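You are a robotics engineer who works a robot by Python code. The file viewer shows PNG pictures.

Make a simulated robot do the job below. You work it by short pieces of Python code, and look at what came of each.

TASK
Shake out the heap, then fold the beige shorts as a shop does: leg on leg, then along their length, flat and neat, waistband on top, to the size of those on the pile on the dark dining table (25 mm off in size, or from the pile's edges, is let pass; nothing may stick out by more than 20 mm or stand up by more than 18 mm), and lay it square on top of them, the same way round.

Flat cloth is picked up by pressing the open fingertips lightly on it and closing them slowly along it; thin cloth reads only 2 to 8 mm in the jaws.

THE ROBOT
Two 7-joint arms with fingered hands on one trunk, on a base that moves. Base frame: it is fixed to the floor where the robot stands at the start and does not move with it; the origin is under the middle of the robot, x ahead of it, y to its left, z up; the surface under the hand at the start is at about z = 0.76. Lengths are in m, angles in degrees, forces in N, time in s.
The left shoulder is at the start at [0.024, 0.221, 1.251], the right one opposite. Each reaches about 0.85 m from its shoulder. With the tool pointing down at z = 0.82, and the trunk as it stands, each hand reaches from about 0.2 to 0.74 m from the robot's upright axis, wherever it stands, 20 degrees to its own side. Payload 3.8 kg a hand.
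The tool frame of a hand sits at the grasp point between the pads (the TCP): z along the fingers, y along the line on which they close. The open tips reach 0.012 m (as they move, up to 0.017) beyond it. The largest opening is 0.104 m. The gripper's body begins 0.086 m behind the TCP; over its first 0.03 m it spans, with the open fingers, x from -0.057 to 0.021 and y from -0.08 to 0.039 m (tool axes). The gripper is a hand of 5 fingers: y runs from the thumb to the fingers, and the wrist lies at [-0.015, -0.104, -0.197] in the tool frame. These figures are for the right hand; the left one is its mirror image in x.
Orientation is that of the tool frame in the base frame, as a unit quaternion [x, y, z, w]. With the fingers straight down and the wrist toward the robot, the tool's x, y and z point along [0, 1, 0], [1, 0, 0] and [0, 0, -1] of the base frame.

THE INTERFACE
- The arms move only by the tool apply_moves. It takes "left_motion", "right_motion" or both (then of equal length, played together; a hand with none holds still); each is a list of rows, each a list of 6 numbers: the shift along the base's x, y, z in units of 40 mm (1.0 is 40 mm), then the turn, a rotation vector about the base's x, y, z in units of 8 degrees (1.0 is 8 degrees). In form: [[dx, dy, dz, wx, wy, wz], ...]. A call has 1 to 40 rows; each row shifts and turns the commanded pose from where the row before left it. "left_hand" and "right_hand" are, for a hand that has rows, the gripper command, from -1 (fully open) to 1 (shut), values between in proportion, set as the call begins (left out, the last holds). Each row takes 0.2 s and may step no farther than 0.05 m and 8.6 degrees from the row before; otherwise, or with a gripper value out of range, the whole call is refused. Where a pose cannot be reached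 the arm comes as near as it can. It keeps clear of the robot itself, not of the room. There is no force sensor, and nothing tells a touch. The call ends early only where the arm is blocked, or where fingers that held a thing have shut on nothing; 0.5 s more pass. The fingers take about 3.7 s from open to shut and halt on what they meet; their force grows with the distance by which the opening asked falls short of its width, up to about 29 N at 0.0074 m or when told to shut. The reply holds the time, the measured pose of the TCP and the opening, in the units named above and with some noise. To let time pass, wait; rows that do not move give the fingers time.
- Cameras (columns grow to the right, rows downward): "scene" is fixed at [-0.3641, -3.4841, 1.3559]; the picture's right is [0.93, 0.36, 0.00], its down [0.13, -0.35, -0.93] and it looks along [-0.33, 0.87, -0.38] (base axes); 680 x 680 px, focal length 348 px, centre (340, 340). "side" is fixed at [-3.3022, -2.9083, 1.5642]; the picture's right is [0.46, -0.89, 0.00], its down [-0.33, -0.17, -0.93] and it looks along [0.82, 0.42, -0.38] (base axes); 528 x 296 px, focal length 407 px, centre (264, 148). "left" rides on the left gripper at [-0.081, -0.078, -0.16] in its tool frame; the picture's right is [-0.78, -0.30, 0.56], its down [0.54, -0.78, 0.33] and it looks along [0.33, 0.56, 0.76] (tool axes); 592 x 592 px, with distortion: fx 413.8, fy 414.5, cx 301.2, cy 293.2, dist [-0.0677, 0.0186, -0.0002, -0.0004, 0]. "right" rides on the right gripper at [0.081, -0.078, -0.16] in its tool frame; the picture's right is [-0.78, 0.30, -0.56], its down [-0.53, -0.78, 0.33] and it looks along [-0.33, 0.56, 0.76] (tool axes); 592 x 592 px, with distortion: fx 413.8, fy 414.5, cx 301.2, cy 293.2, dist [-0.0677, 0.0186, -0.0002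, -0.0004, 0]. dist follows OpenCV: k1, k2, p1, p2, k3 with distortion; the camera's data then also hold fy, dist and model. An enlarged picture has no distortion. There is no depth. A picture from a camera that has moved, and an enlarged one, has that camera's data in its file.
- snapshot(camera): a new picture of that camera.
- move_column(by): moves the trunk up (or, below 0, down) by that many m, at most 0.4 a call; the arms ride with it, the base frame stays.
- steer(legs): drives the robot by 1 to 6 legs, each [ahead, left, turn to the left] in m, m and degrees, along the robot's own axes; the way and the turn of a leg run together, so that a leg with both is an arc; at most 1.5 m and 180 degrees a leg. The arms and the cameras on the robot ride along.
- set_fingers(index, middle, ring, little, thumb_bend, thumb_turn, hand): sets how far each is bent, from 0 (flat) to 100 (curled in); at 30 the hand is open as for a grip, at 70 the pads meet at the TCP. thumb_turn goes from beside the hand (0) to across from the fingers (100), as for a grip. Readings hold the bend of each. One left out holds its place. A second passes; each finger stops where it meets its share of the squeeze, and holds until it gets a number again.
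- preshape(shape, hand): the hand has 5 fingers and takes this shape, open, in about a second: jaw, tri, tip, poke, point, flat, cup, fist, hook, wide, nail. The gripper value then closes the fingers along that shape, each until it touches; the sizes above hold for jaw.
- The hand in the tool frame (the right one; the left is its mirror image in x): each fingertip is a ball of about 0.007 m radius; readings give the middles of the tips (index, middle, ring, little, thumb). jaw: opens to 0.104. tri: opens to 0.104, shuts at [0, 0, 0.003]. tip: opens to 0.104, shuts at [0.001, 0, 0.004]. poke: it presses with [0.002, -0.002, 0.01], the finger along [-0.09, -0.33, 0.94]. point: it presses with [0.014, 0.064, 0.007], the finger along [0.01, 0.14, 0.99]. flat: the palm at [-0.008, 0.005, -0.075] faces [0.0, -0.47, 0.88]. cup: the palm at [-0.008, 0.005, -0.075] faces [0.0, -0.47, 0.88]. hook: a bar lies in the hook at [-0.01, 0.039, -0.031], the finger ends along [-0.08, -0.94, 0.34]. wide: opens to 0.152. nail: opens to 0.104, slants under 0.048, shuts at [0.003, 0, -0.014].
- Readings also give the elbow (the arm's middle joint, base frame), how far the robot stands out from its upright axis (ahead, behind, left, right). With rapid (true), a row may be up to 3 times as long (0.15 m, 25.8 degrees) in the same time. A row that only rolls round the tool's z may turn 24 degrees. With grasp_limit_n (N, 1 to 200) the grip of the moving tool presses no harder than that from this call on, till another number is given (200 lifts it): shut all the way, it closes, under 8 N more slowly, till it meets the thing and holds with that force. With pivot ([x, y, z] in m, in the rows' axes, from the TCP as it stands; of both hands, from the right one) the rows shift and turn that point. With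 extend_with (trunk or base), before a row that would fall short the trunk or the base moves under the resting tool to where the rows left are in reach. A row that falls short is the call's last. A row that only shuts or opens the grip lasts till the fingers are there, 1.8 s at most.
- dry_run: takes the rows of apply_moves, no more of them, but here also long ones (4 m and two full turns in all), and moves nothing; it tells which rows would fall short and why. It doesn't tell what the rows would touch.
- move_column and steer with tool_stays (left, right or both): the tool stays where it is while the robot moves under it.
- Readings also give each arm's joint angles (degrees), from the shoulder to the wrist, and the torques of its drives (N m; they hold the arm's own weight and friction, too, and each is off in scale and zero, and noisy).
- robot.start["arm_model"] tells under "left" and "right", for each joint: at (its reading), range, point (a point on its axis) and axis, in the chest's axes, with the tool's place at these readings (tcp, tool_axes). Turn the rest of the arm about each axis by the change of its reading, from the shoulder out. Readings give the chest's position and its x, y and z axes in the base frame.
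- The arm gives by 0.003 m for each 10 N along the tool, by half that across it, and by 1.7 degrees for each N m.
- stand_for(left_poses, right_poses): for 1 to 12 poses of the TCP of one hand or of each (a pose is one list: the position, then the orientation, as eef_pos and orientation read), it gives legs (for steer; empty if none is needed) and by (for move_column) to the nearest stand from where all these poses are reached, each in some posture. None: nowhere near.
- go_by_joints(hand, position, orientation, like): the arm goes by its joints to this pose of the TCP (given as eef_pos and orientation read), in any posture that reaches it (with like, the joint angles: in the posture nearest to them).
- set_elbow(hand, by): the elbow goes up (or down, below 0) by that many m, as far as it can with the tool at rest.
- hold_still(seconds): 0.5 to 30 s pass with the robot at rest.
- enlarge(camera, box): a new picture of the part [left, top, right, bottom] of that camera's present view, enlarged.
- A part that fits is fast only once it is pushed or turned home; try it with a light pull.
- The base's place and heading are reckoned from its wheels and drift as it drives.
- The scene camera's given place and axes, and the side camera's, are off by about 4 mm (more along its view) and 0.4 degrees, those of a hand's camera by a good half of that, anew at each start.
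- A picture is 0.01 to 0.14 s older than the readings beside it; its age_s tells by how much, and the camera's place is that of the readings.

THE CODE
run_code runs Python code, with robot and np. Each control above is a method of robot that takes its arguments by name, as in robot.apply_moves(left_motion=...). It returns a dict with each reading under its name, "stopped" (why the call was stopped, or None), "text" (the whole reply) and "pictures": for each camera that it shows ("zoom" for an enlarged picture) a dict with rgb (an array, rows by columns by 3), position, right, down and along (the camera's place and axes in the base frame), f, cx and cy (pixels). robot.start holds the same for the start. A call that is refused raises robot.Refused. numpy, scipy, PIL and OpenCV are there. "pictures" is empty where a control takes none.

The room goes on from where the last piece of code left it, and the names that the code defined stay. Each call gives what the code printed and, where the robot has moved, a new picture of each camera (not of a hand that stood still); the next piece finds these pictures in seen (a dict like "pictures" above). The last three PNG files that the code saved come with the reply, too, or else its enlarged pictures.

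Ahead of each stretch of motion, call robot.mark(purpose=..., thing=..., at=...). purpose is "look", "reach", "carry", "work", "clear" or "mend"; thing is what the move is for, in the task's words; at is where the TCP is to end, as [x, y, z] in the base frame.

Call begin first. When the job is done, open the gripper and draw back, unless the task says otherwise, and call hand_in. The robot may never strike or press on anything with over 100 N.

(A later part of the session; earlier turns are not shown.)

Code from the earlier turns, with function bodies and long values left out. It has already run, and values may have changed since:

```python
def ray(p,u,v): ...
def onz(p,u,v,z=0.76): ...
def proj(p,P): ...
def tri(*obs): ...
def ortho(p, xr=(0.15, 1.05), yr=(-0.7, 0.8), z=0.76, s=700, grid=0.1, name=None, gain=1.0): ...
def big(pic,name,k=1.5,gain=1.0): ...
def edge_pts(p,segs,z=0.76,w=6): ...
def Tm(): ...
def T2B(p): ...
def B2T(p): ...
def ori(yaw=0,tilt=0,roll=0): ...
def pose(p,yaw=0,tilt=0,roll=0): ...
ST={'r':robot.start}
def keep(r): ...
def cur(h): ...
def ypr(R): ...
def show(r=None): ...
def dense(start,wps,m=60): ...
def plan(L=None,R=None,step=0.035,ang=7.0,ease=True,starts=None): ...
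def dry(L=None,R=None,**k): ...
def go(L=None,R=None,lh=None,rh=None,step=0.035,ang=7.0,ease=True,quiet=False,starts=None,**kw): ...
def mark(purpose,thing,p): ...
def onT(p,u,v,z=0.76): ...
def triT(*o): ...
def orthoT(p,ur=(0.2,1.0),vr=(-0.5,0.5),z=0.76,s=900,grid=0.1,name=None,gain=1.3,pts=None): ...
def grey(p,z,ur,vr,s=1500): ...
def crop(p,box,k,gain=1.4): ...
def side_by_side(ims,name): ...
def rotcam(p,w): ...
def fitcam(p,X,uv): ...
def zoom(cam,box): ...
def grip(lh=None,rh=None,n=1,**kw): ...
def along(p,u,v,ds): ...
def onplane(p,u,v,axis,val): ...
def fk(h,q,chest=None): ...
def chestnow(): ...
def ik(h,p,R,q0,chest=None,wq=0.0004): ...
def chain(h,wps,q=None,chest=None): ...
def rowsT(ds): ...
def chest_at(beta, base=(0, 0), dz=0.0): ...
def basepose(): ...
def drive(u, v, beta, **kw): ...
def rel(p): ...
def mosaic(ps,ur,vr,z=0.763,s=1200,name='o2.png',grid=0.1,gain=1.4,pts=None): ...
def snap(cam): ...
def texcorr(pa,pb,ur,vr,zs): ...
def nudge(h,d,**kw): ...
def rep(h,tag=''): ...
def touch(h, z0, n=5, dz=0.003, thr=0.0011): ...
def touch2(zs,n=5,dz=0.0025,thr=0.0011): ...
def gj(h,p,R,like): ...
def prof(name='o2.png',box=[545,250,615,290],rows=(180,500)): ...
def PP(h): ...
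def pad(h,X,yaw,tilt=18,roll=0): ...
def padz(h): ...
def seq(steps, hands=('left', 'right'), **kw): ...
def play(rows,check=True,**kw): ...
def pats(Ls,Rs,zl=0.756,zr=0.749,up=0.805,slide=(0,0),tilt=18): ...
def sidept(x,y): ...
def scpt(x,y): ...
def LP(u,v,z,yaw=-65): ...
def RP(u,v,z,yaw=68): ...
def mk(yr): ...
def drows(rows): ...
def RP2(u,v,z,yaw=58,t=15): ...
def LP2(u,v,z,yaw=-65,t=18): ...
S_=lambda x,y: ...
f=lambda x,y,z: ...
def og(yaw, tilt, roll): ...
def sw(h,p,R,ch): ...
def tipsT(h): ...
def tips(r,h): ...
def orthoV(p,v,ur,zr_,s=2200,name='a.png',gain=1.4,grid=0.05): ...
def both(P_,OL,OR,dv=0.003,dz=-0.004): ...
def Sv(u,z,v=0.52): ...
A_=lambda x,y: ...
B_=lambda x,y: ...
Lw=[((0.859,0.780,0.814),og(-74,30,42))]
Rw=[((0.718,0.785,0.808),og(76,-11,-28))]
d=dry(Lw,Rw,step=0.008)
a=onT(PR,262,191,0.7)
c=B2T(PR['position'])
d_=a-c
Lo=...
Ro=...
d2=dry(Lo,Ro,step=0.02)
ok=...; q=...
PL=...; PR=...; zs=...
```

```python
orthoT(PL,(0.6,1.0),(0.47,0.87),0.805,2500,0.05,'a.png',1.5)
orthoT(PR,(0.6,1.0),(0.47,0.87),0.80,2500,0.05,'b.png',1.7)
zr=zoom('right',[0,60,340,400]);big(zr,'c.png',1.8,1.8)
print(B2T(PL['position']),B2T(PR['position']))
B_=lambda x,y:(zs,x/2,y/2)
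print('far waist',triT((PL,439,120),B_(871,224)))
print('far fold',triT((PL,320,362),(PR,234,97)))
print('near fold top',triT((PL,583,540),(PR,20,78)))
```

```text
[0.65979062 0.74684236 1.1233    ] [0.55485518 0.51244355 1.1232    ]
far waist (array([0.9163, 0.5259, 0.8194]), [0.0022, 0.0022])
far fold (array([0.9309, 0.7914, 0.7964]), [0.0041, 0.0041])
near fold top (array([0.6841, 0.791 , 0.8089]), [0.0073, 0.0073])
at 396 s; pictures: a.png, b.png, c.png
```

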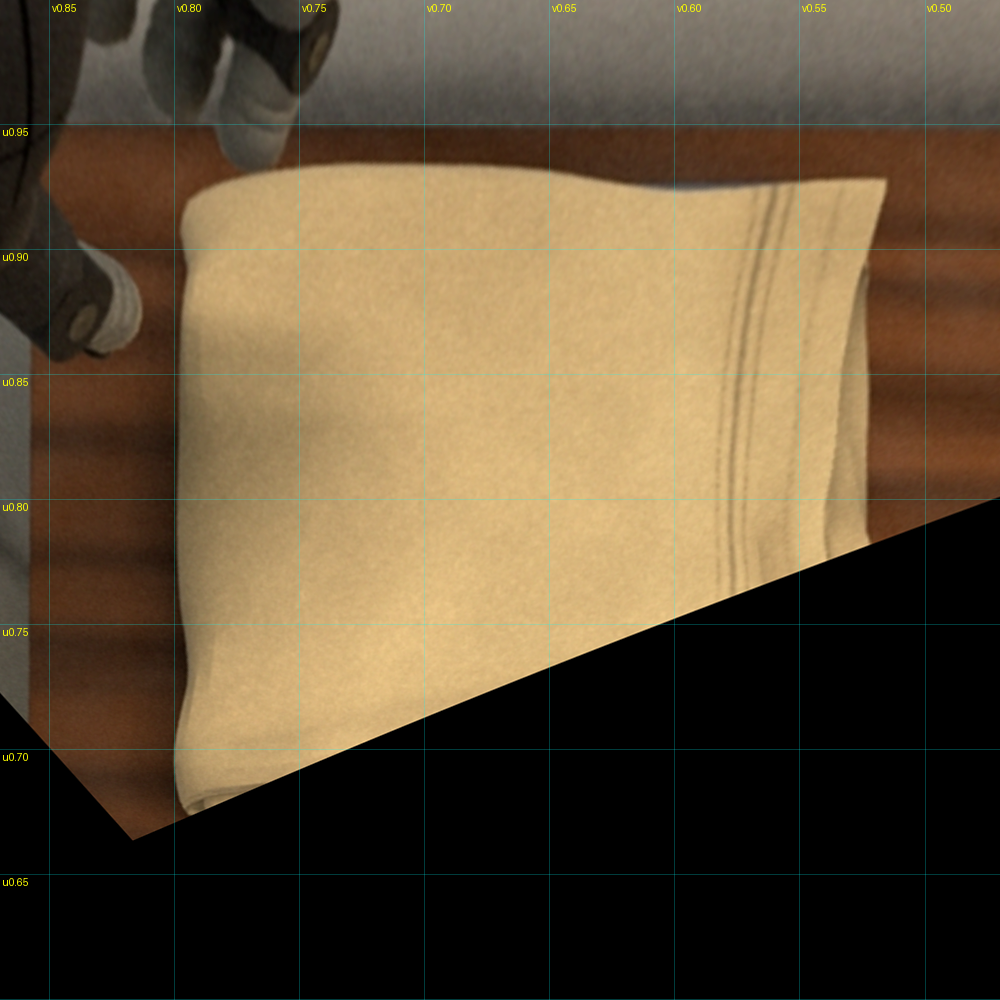

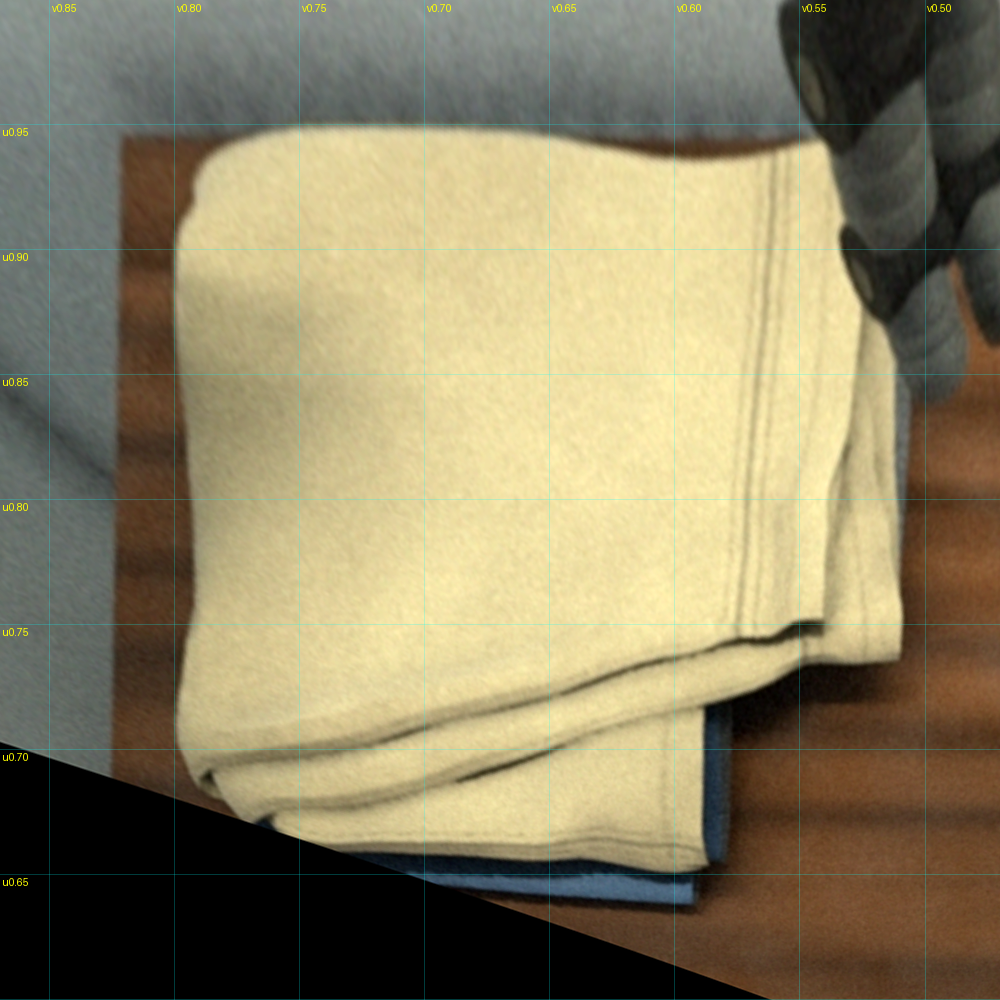

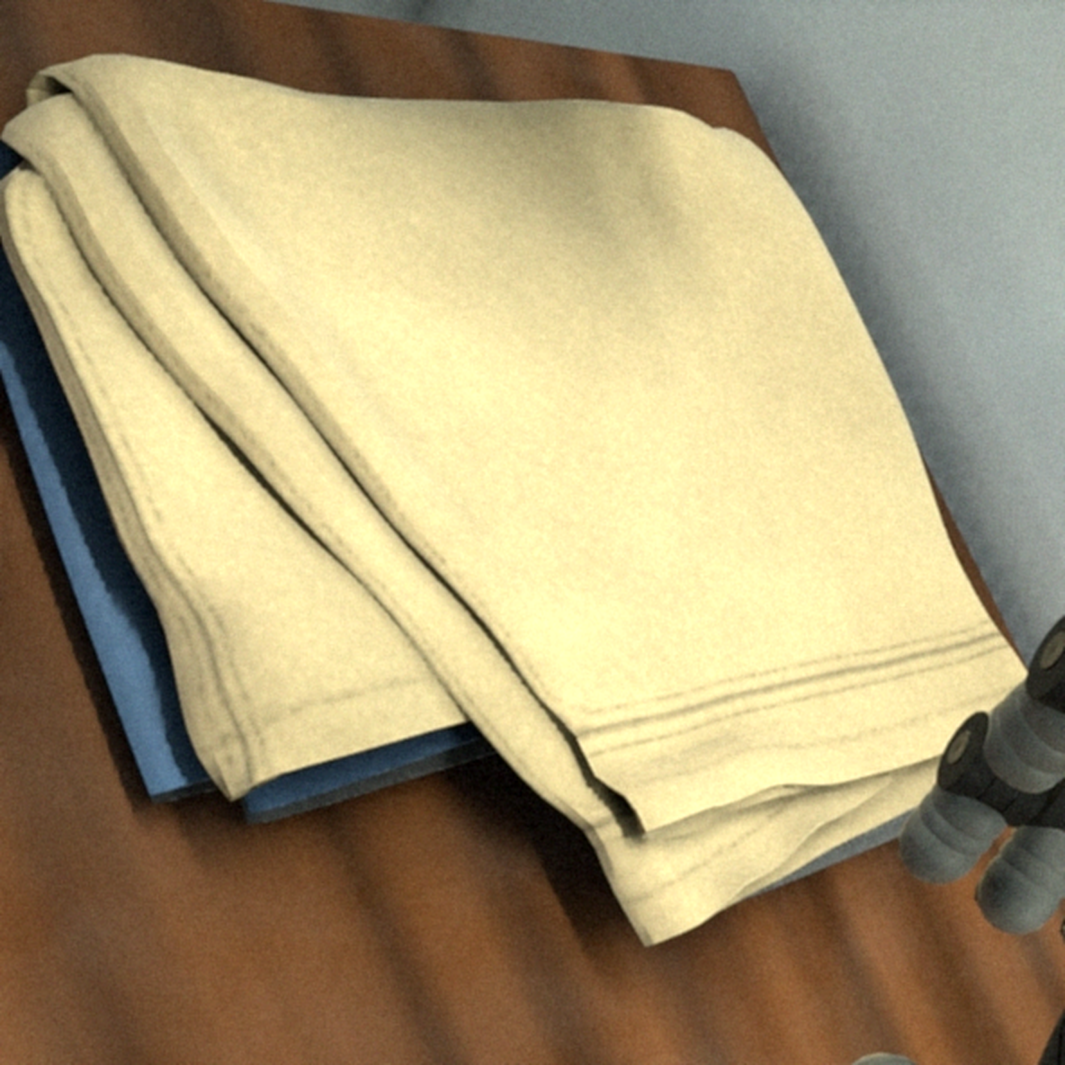

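```python
mark('reach','beige shorts on the pile: to smooth them flat',(0.73,0.52,0.975))
r=drive(0.05,0.465,0);show(r)
def LP(u,v,z,yaw=-22,t=21): return pad('left',(u,v,z),yaw,t)
def RP(u,v,z,yaw=32,t=21): return pad('right',(u,v,z),yaw,t)
Lw=[LP(0.79,0.765,0.86),LP(0.81,0.762,0.807),LP(0.92,0.76,0.792),LP(0.80,0.68,0.81),LP(0.70,0.775,0.792,-35)]
Rw=[RP(0.80,0.55,0.86),RP(0.81,0.55,0.782),RP(0.92,0.54,0.782),RP(0.75,0.55,0.782,40),RP(0.665,0.615,0.782,45)]
chain('left',Lw);chain('right',Rw);d=dry(Lw,Rw)
PL=snap('left');PR=snap('right')
orthoT(PL,(0.6,1.0),(0.47,0.87),0.805,2000,0.05,'a.png',1.5)
orthoT(PR,(0.6,1.0),(0.47,0.87),0.80,2000,0.05,'b.png',1.7)
```

```text
base [ 0.048  0.468 -0.8  ] None
t 398.0 stopped None base [0.1899, 0.4304, -18.7] chest [0.2543, 0.4089, 1.0081] trunk [-0.095, 0.361]
  left [0.7895 0.6457 0.9747] [-35.7   3.8   4.3] w 0.0302 bend [59.0, 59.0, 59.0, 59.0, 58.0, 100.0] q [120.2, 34.6, -77.1, 60.6, 90.8, -70.0, -9.9] elb [0.41 0.83 1.05]
  right [0.6772 0.3634 0.9751] [34.7  3.6 -4.3] w 0.0298 bend [59.0, 59.0, 59.0, 59.0, 59.0, 100.0] q [116.0, 41.8, -70.2, 94.5, 80.7, -76.1, 17.1] elb [0.38 0.07 1.03]
l [0.71 0.79 0.81] q [101.  78. -87. 101.  85. -28.   3.] err 0.000 0.0 elb [0.25 0.97 0.98] wr [0.56 0.86 0.96]
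l [0.73 0.78 0.76] q [ 97.  73. -89.  95.  83. -21.   2.] err 0.000 0.0 elb [0.27 0.96 0.97] wr [0.58 0.86 0.9 ]
l [0.84 0.78 0.74] q [ 91.  49. -78.  60. 102. -27. -26.] err 0.000 0.0 elb [0.36 0.89 0.93] wr [0.69 0.86 0.89]
l [0.72 0.7  0.76] q [ 79.  67. -68. 104.  55. -31.  26.] err 0.000 0.0 elb [0.28 0.94 0.93] wr [0.57 0.78 0.91]
l [0.62 0.81 0.74] q [ 75.  90. -73. 105. 131. -23. -53.] err 0.000 0.1 elb [0.19 0.98 0.99] wr [0.5  0.92 0.89]
r [0.72 0.51 0.81] q [ 92.  27. -75.  94.  40. -49.  42.] err 0.000 0.0 elb [0.41 0.14 0.92] wr [0.59 0.41 0.96]
r [0.73 0.51 0.73] q [ 85.  25. -77.  88.  32. -41.  44.] err 0.000 0.0 elb [0.41 0.14 0.89] wr [0.6  0.41 0.88]
r [0.84 0.5  0.73] q [ 90.   9. -73.  49.  58. -30.  11.] err 0.000 0.0 elb [0.43 0.23 0.91] wr [0.71 0.4  0.88]
r [0.68 0.5  0.73] q [ 76.  32. -69. 100.  37. -43.  31.] err 0.000 0.0 elb [0.38 0.11 0.86] wr [0.56 0.38 0.88]
r [0.6  0.56 0.73] q [ 72.  29. -71. 111.  27. -50.  38.] err 0.000 0.0 elb [0.37 0.13 0.84] wr [0.49 0.43 0.88]
dry 22 every row is in reach
left fingertips at the last pose, as now bent (base frame): [[0.852, 0.563, 0.746], [0.866, 0.572, 0.747], [0.879, 0.584, 0.751], [0.889, 0.595, 0.762], [0.832, 0.599, 0.732]]
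right fingertips at the last pose, as now bent (base frame): [[0.756, 0.366, 0.738], [0.765, 0.352, 0.737], [0.771, 0.336, 0.741], [0.776, 0.321, 0.753], [0.722, 0.342, 0.722]]
at 398 s; pictures: scene, right, left, side, a.png, b.png
```

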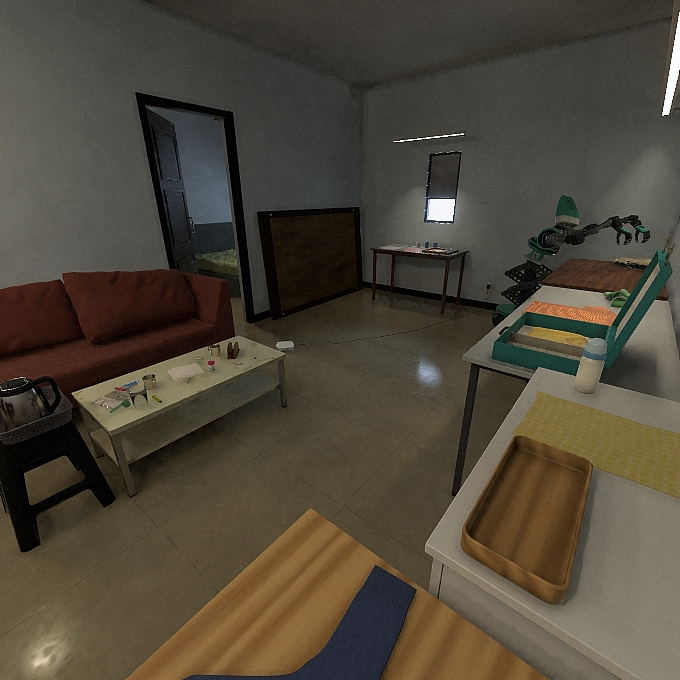

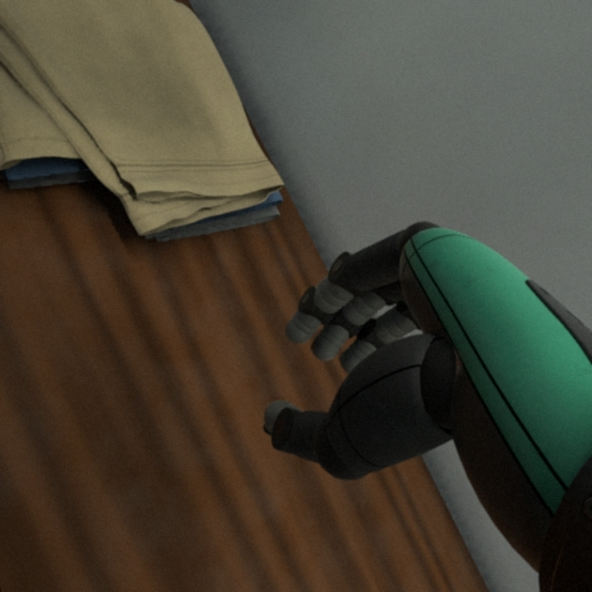

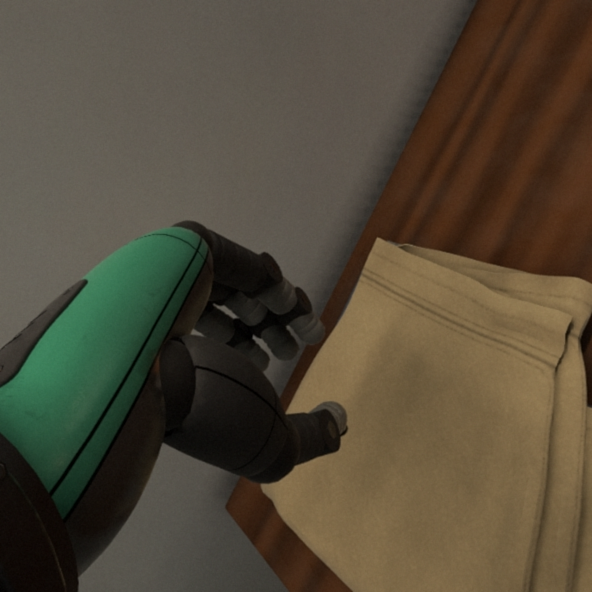

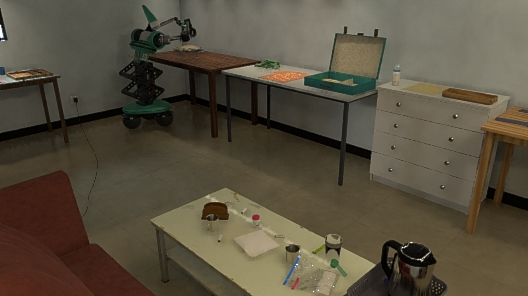

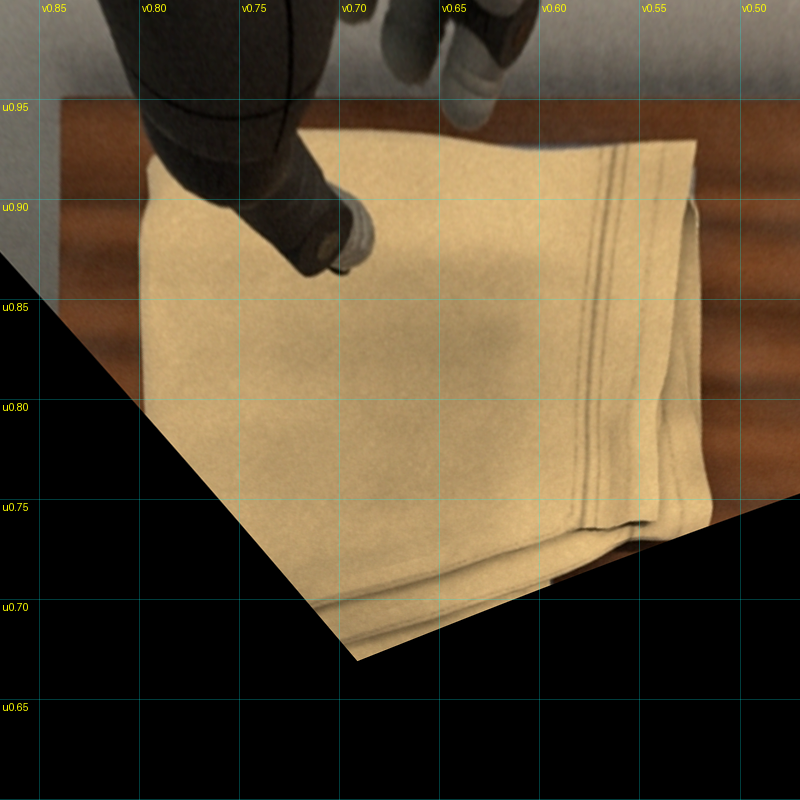

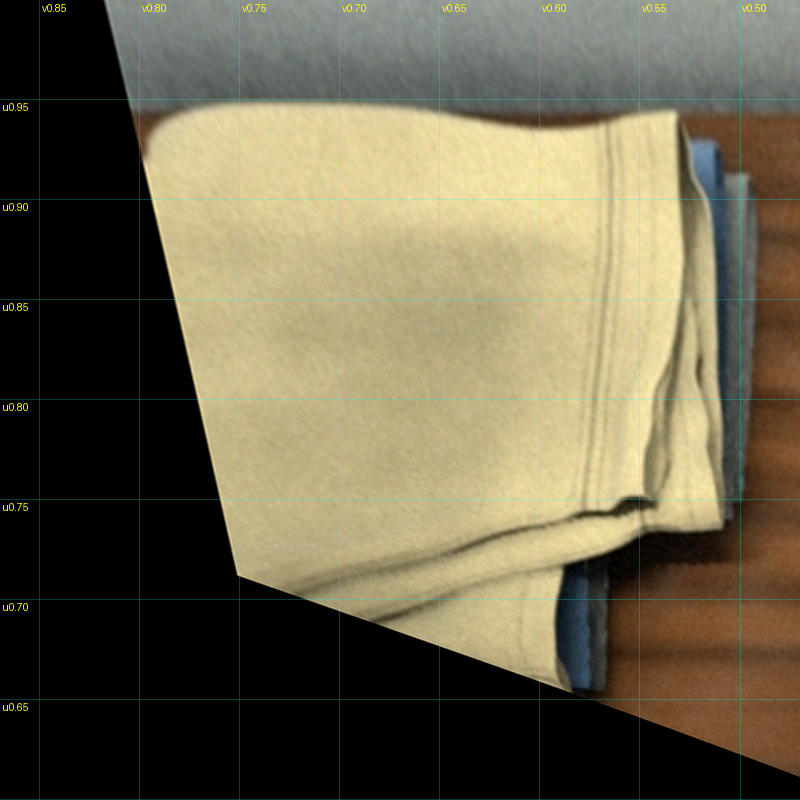

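```python
mark('work','beige shorts on the pile: smooth them flat',(0.82,0.65,0.75))
keep(robot.preshape(shape='flat',hand='left'));keep(robot.preshape(shape='flat',hand='right'))
CM={}
def seq2(steps,hands=('left','right')):
    st={h:CM.get(h) or cur(h) for h in hands};rows={h+'_motion':[] for h in hands}
    for Lp,Rp,sp,dw in steps:
        tg={'left':Lp,'right':Rp}
        w={h:[tg[h] if tg[h] is not None else st[h]] for h in hands}
        rr=plan(w.get('left'),w.get('right'),step=sp,ease=False,starts=st)
        for h in hands:
            rows[h+'_motion']+=rr[h+'_motion']+[[0]*6]*dw
            st[h]=(np.array(w[h][0][0],float),w[h][0][1])
    return rows,st
def run(steps,hands=('left','right')):
    rows,st=seq2(steps,hands)
    r=play(rows)
    if r is not None:
        CM.update(st);print('pads',padz('left'),padz('right'),'out',r['stands out'])
    return r
steps=[(LP(0.785,0.76,0.88),RP(0.80,0.54,0.87),0.04,0),
       (LP(0.79,0.762,0.83),RP(0.81,0.553,0.815),0.03,0),
       (LP(0.80,0.762,0.808),RP(0.81,0.553,0.784),0.012,1),
       (LP(0.912,0.76,0.804),None,0.016,0),
       (LP(0.914,0.76,0.792),None,0.008,2)]
r=run(steps)
sc=zoom('scene',[606,240,656,275]);orthoV(sc,0.52,(0.58,0.95),(0.73,0.93),3000,'a.png',1.5)
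zs=zoom('side',[170,39,208,60]);big(zs,'b.png',2,1.5)
```

```text
dry 24 ['every row is in reach']
t 405.1 stopped None base [0.1899, 0.4305, -18.7] chest [0.253, 0.4086, 1.008] trunk [-0.095, 0.361]
  left [0.8304 0.7817 0.7465] [-22.2  21.8   0.1] w 0.096 bend [0.0, 0.0, 0.0, 1.0, 70.0, 0.0] q [90.4, 50.9, -76.5, 62.4, 101.6, -26.5, -25.1] elb [0.35 0.89 0.93]
  right [0.7325 0.5179 0.7389] [32.1 22.  -0.1] w 0.0 bend [0.0, 0.0, 0.0, 1.0, 32.0, 0.0] q [88.5, 25.6, -81.4, 87.7, 31.8, -40.0, 47.8] elb [0.41 0.14 0.9 ]
pads [0.9127 0.76   0.7969] [0.8096 0.5533 0.7896] out [0.88, 0.36, 0.49, 0.39]
at 405 s; pictures: scene, right, left, side, a.png, b.png
```

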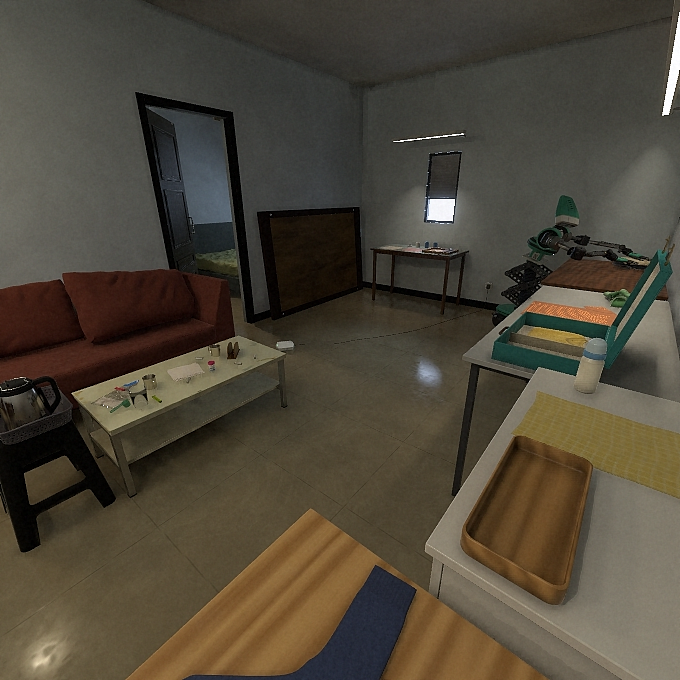

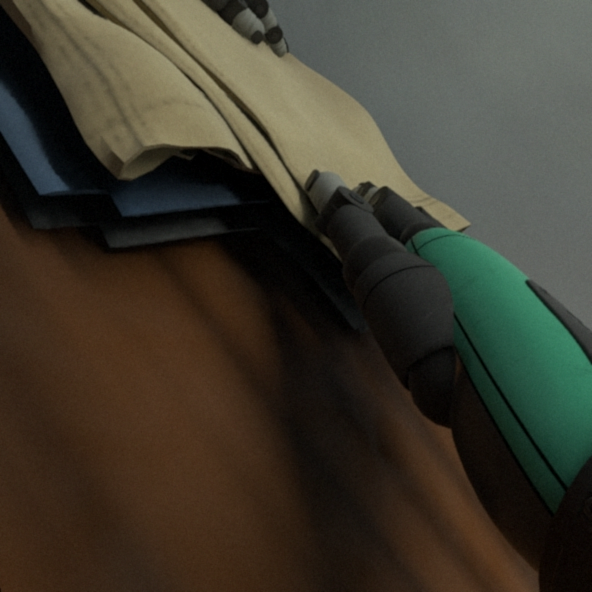

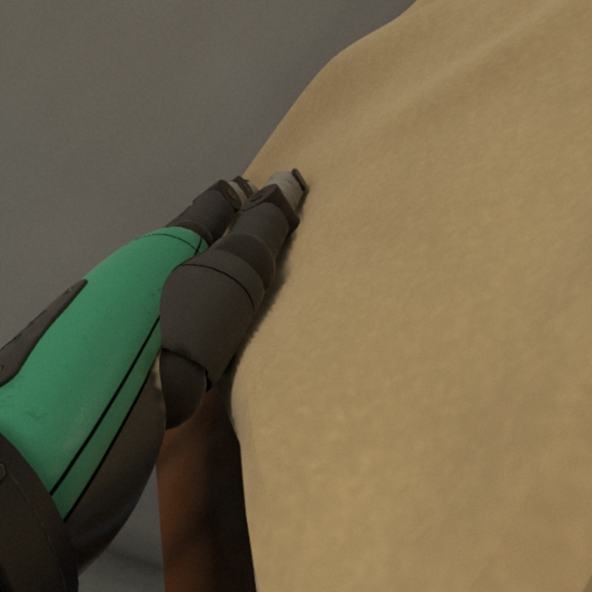

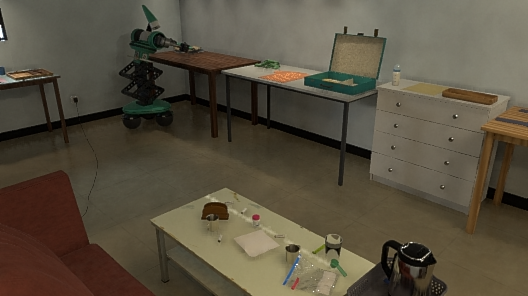

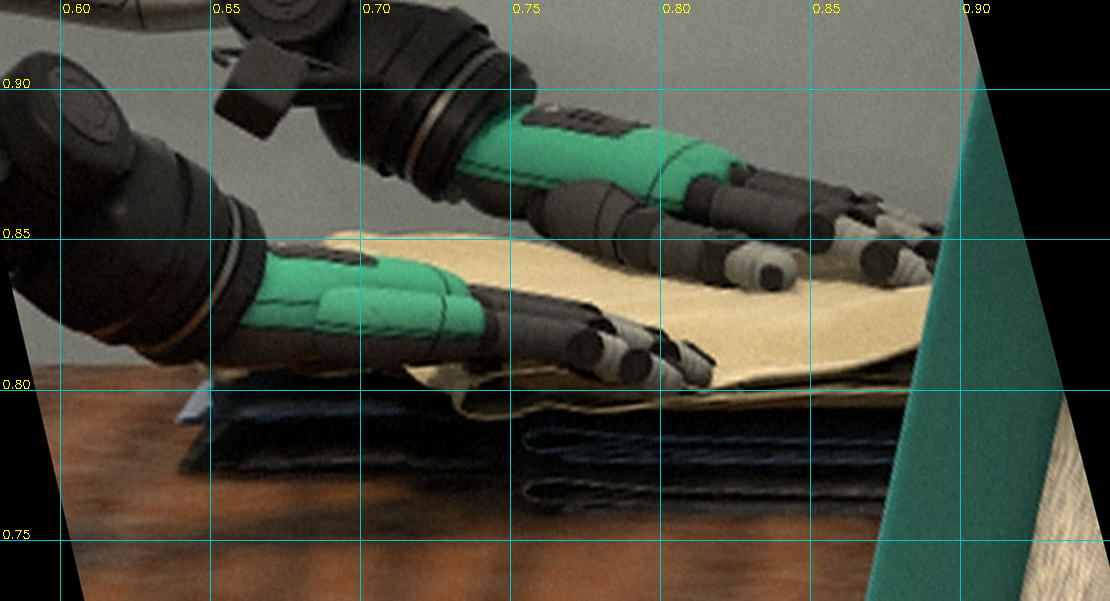

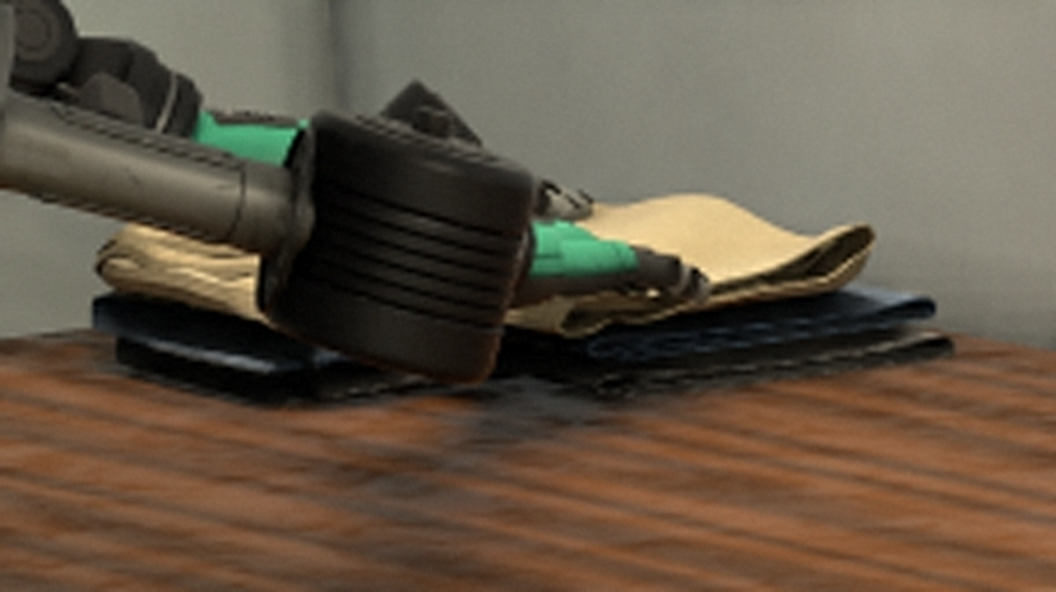

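```python
steps=[(LP(0.914,0.76,0.83),None,0.025,0),
       (LP(0.835,0.69,0.835),None,0.04,0),
       (LP(0.845,0.688,0.808),RP(0.812,0.553,0.815),0.015,0),
       (LP(0.916,0.683,0.805),RP(0.84,0.556,0.822),0.016,0),
       (LP(0.918,0.683,0.791),RP(0.85,0.556,0.80),0.008,1),
       (None,RP(0.915,0.546,0.798),0.014,0),
       (None,RP(0.917,0.545,0.777,t=19),0.008,6),
       (LP(0.918,0.683,0.83),RP(0.917,0.545,0.82,t=19),0.025,0),
       (LP(0.82,0.78,0.88,-30),RP(0.80,0.53,0.88,36),0.04,0)]
r=run(steps)
sc=zoom('scene',[606,240,656,275]);orthoV(sc,0.52,(0.58,0.95),(0.73,0.93),3000,'a.png',1.5)
zs=zoom('side',[170,39,208,60]);big(zs,'b.png',2,1.5)
```

```text
dry 38 ['every row is in reach']
t 413.9 stopped None base [0.1899, 0.4305, -18.7] chest [0.2542, 0.4086, 1.0079] trunk [-0.095, 0.361]
  left [0.7407 0.8133 0.8315] [-29.9  21.1   0.3] w 0.0 bend [1.0, 0.0, 0.0, 0.0, 70.0, 0.0] q [96.2, 71.7, -76.0, 84.9, 109.8, -36.5, -28.9] elb [0.27 0.95 0.98]
  right [0.7248 0.4884 0.8322] [36.1 21.2  0.1] w 0.0 bend [0.0, 0.0, 0.0, 1.0, 32.0, 0.0] q [100.8, 33.3, -81.8, 94.7, 52.3, -42.4, 37.0] elb [0.41 0.11 0.96]
pads [0.8197 0.7804 0.8809] [0.7998 0.5295 0.8816] out [0.79, 0.36, 0.55, 0.42]
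at 414 s; pictures: scene, right, left, side, a.png, b.png
```

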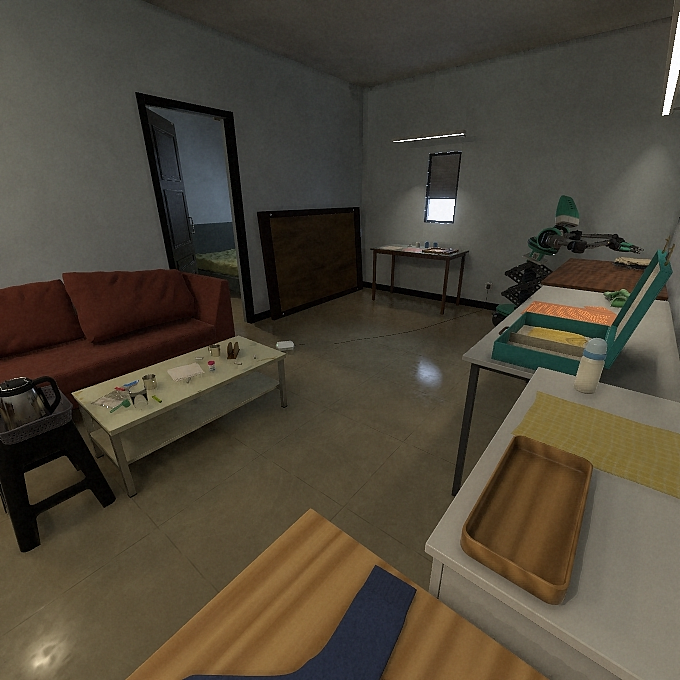

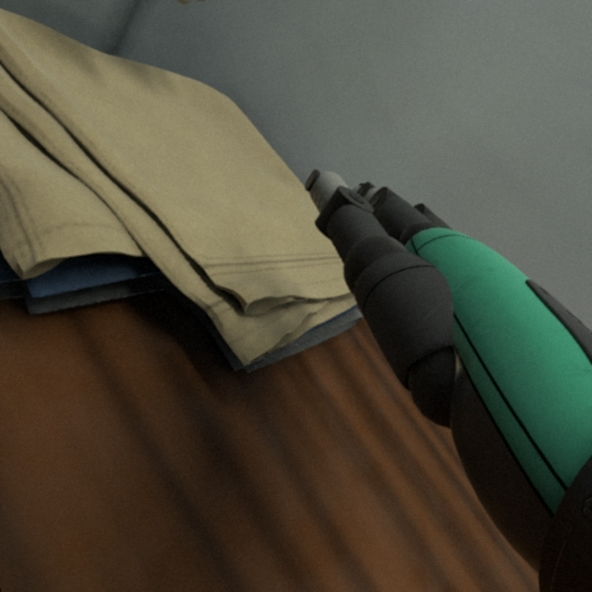

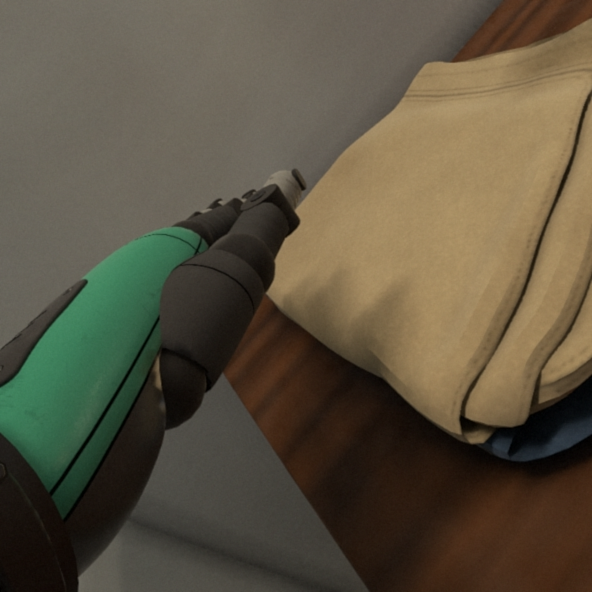

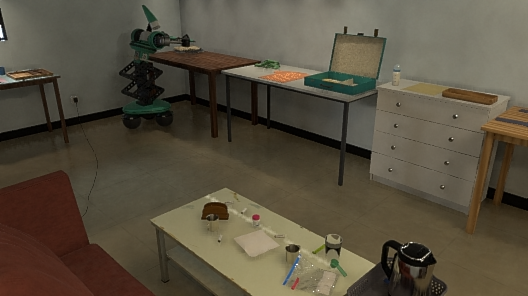

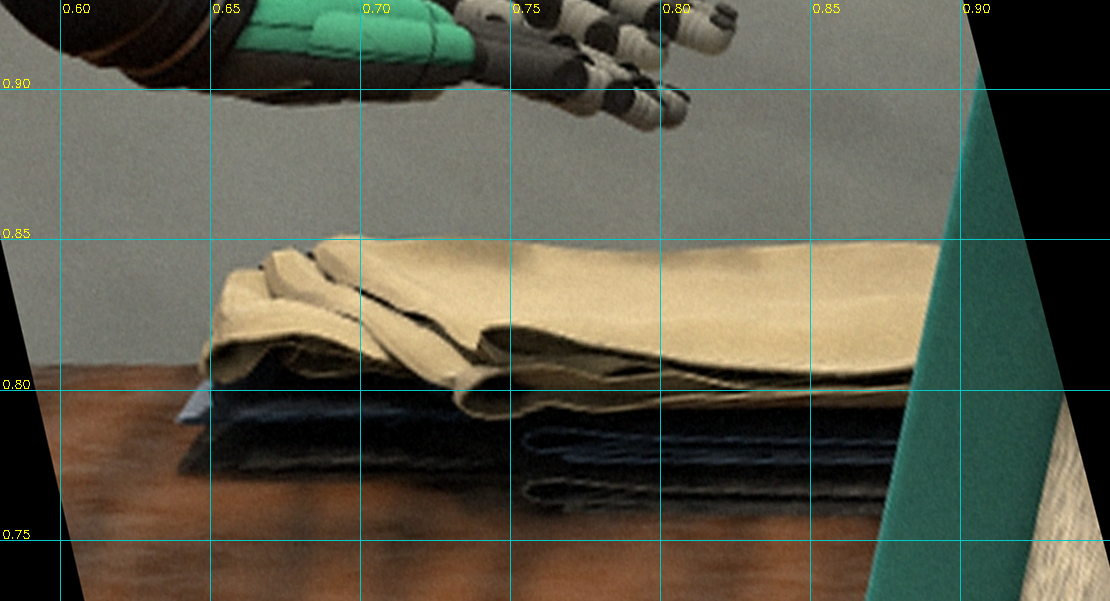

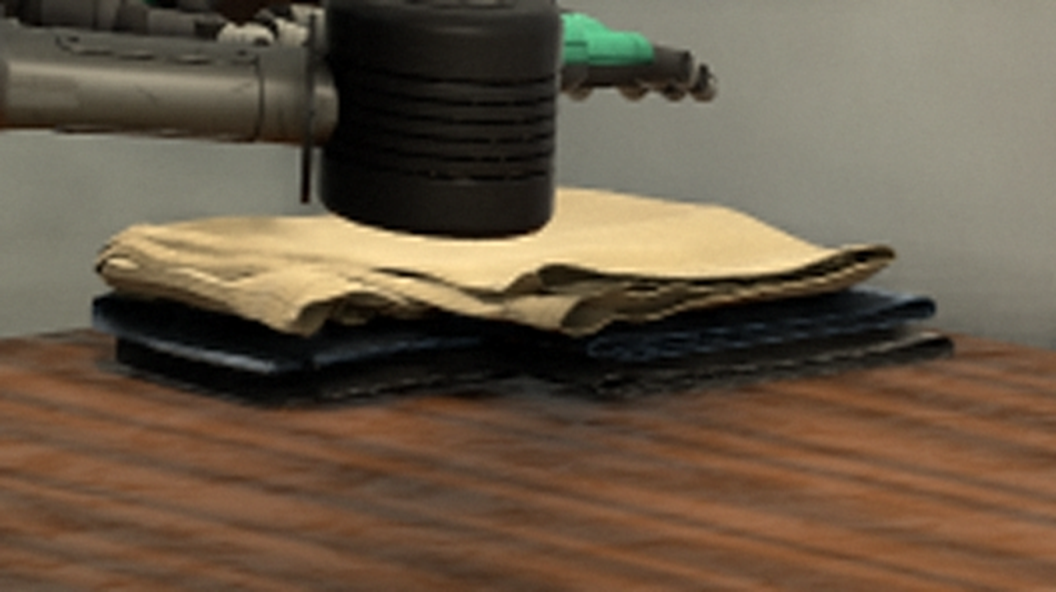

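```python
zr=zoom('right',[0,170,200,370]);big(zr,'a.png',1.7,2.4)
zl=zoom('left',[392,290,592,490]);big(zl,'b.png',1.7,2.0)
sc=zoom('scene',[612,252,634,270]);orthoV(sc,0.595,(0.62,0.78),(0.75,0.86),7000,'c.png',2.2,0.02)
```

```text
at 414 s; pictures: a.png, b.png, c.png
```

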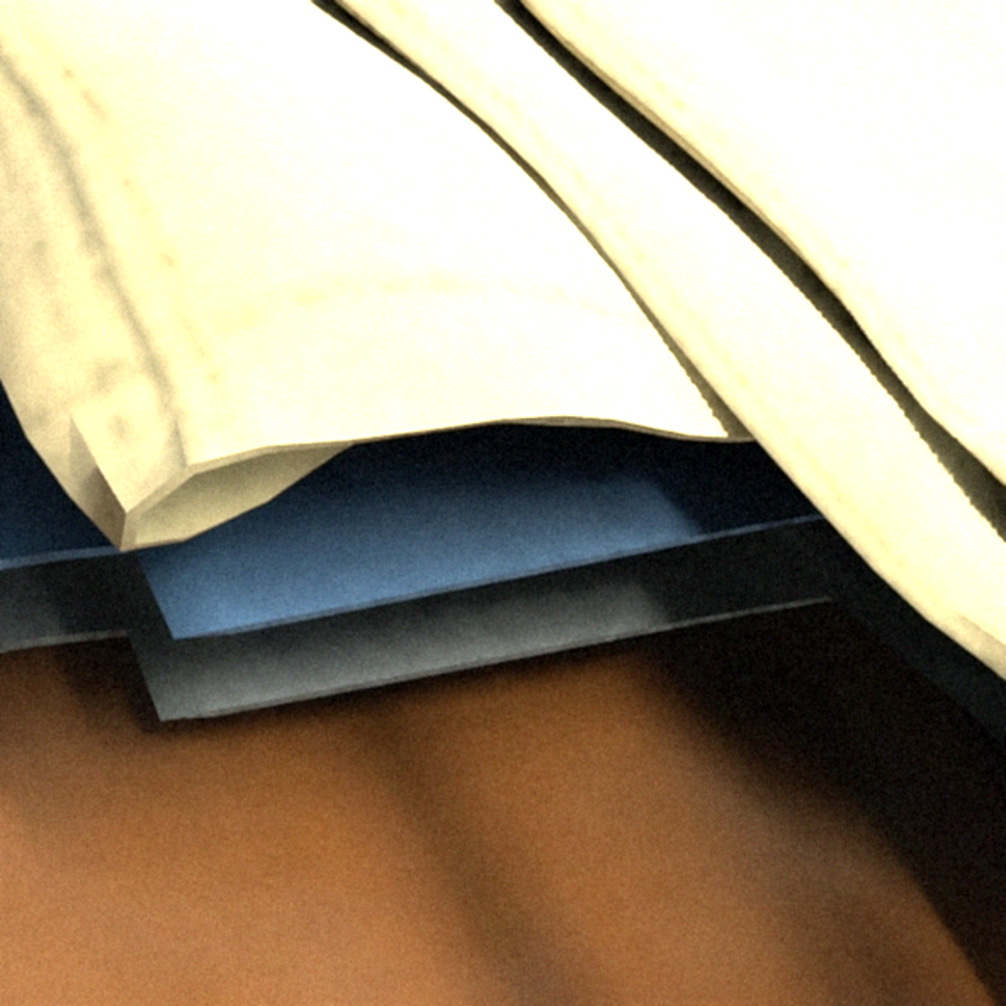

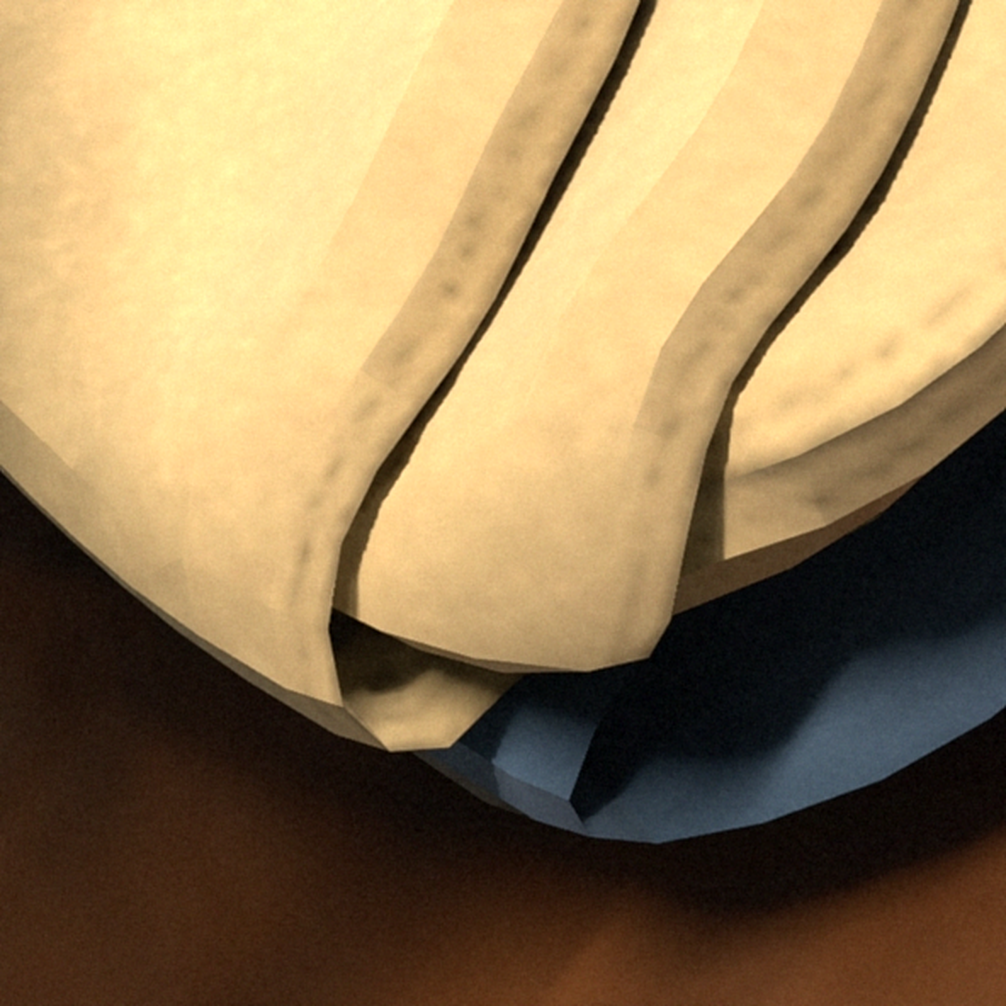

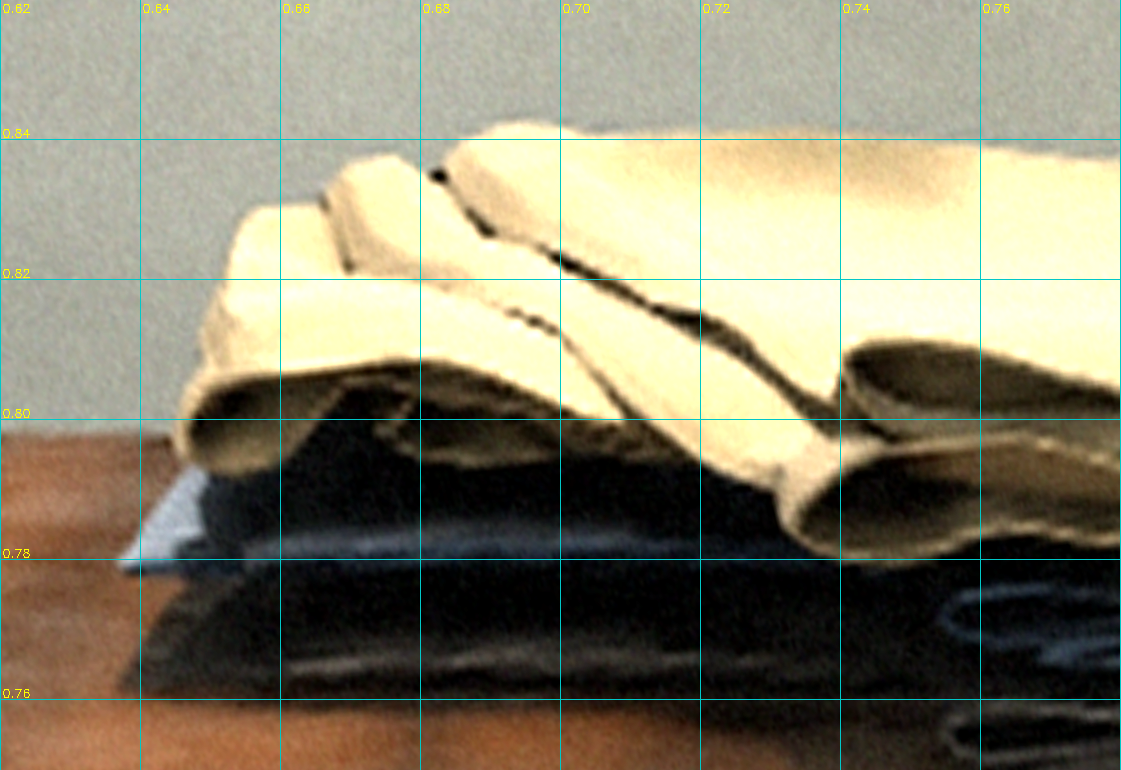

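```python
def pat2(l,r_,dw=4,up=0.832):
    f=lambda F,q,z:(None if q is None else F(q[0],q[1],z,q[3],18))
    return [(f(LP,l,up+0.004),f(RP,r_,up),0.04,0),(f(LP,l,0.812),f(RP,r_,0.805),0.02,0),(f(LP,l,l[2]) if l else None,f(RP,r_,r_[2]) if r_ else None,0.012,dw),(f(LP,l,up),f(RP,r_,up-0.006),0.03,0)]
steps=pat2((0.70,0.768,0.789,-28),(0.752,0.553,0.776,42),6)+pat2((0.765,0.776,0.789,-32),(0.745,0.528,0.776,42),4)
steps+=[(LP(0.835,0.778,0.84,-35,18),RP(0.675,0.598,0.84,46,18),0.04,0)]
mark('work','beige shorts on the pile: pat the fold and the waistband flat',(0.66,0.65,0.75))
r=run(steps)
sc=zoom('scene',[606,240,656,275]);orthoV(sc,0.52,(0.58,0.95),(0.73,0.93),3000,'a.png',1.5)
zs=zoom('side',[150,30,215,66]);big(zs,'b.png',2,1.5)
```

```text
dry 33 ['every row is in reach']
t 421.7 stopped None base [0.1899, 0.4305, -18.7] chest [0.2537, 0.4087, 1.009] trunk [-0.095, 0.361]
  left [0.757  0.8198 0.7957] [-34.9  17.9   0.2] w 0.0 bend [2.0, 0.0, 0.0, 0.0, 70.0, 0.0] q [94.5, 64.7, -76.2, 72.7, 117.6, -41.8, -43.0] elb [0.3  0.94 0.96]
  right [0.6068 0.5413 0.7954] [45.8 18.1  0.1] w 0.096 bend [0.0, 0.0, 0.0, 1.0, 32.0, 0.0] q [96.2, 34.3, -84.0, 112.3, 44.7, -47.4, 43.9] elb [0.4  0.1  0.94]
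pads [0.835  0.7787 0.8403] [0.6756 0.5963 0.8402] out [0.81, 0.36, 0.53, 0.42]
at 422 s; pictures: scene, right, left, side, a.png, b.png
```

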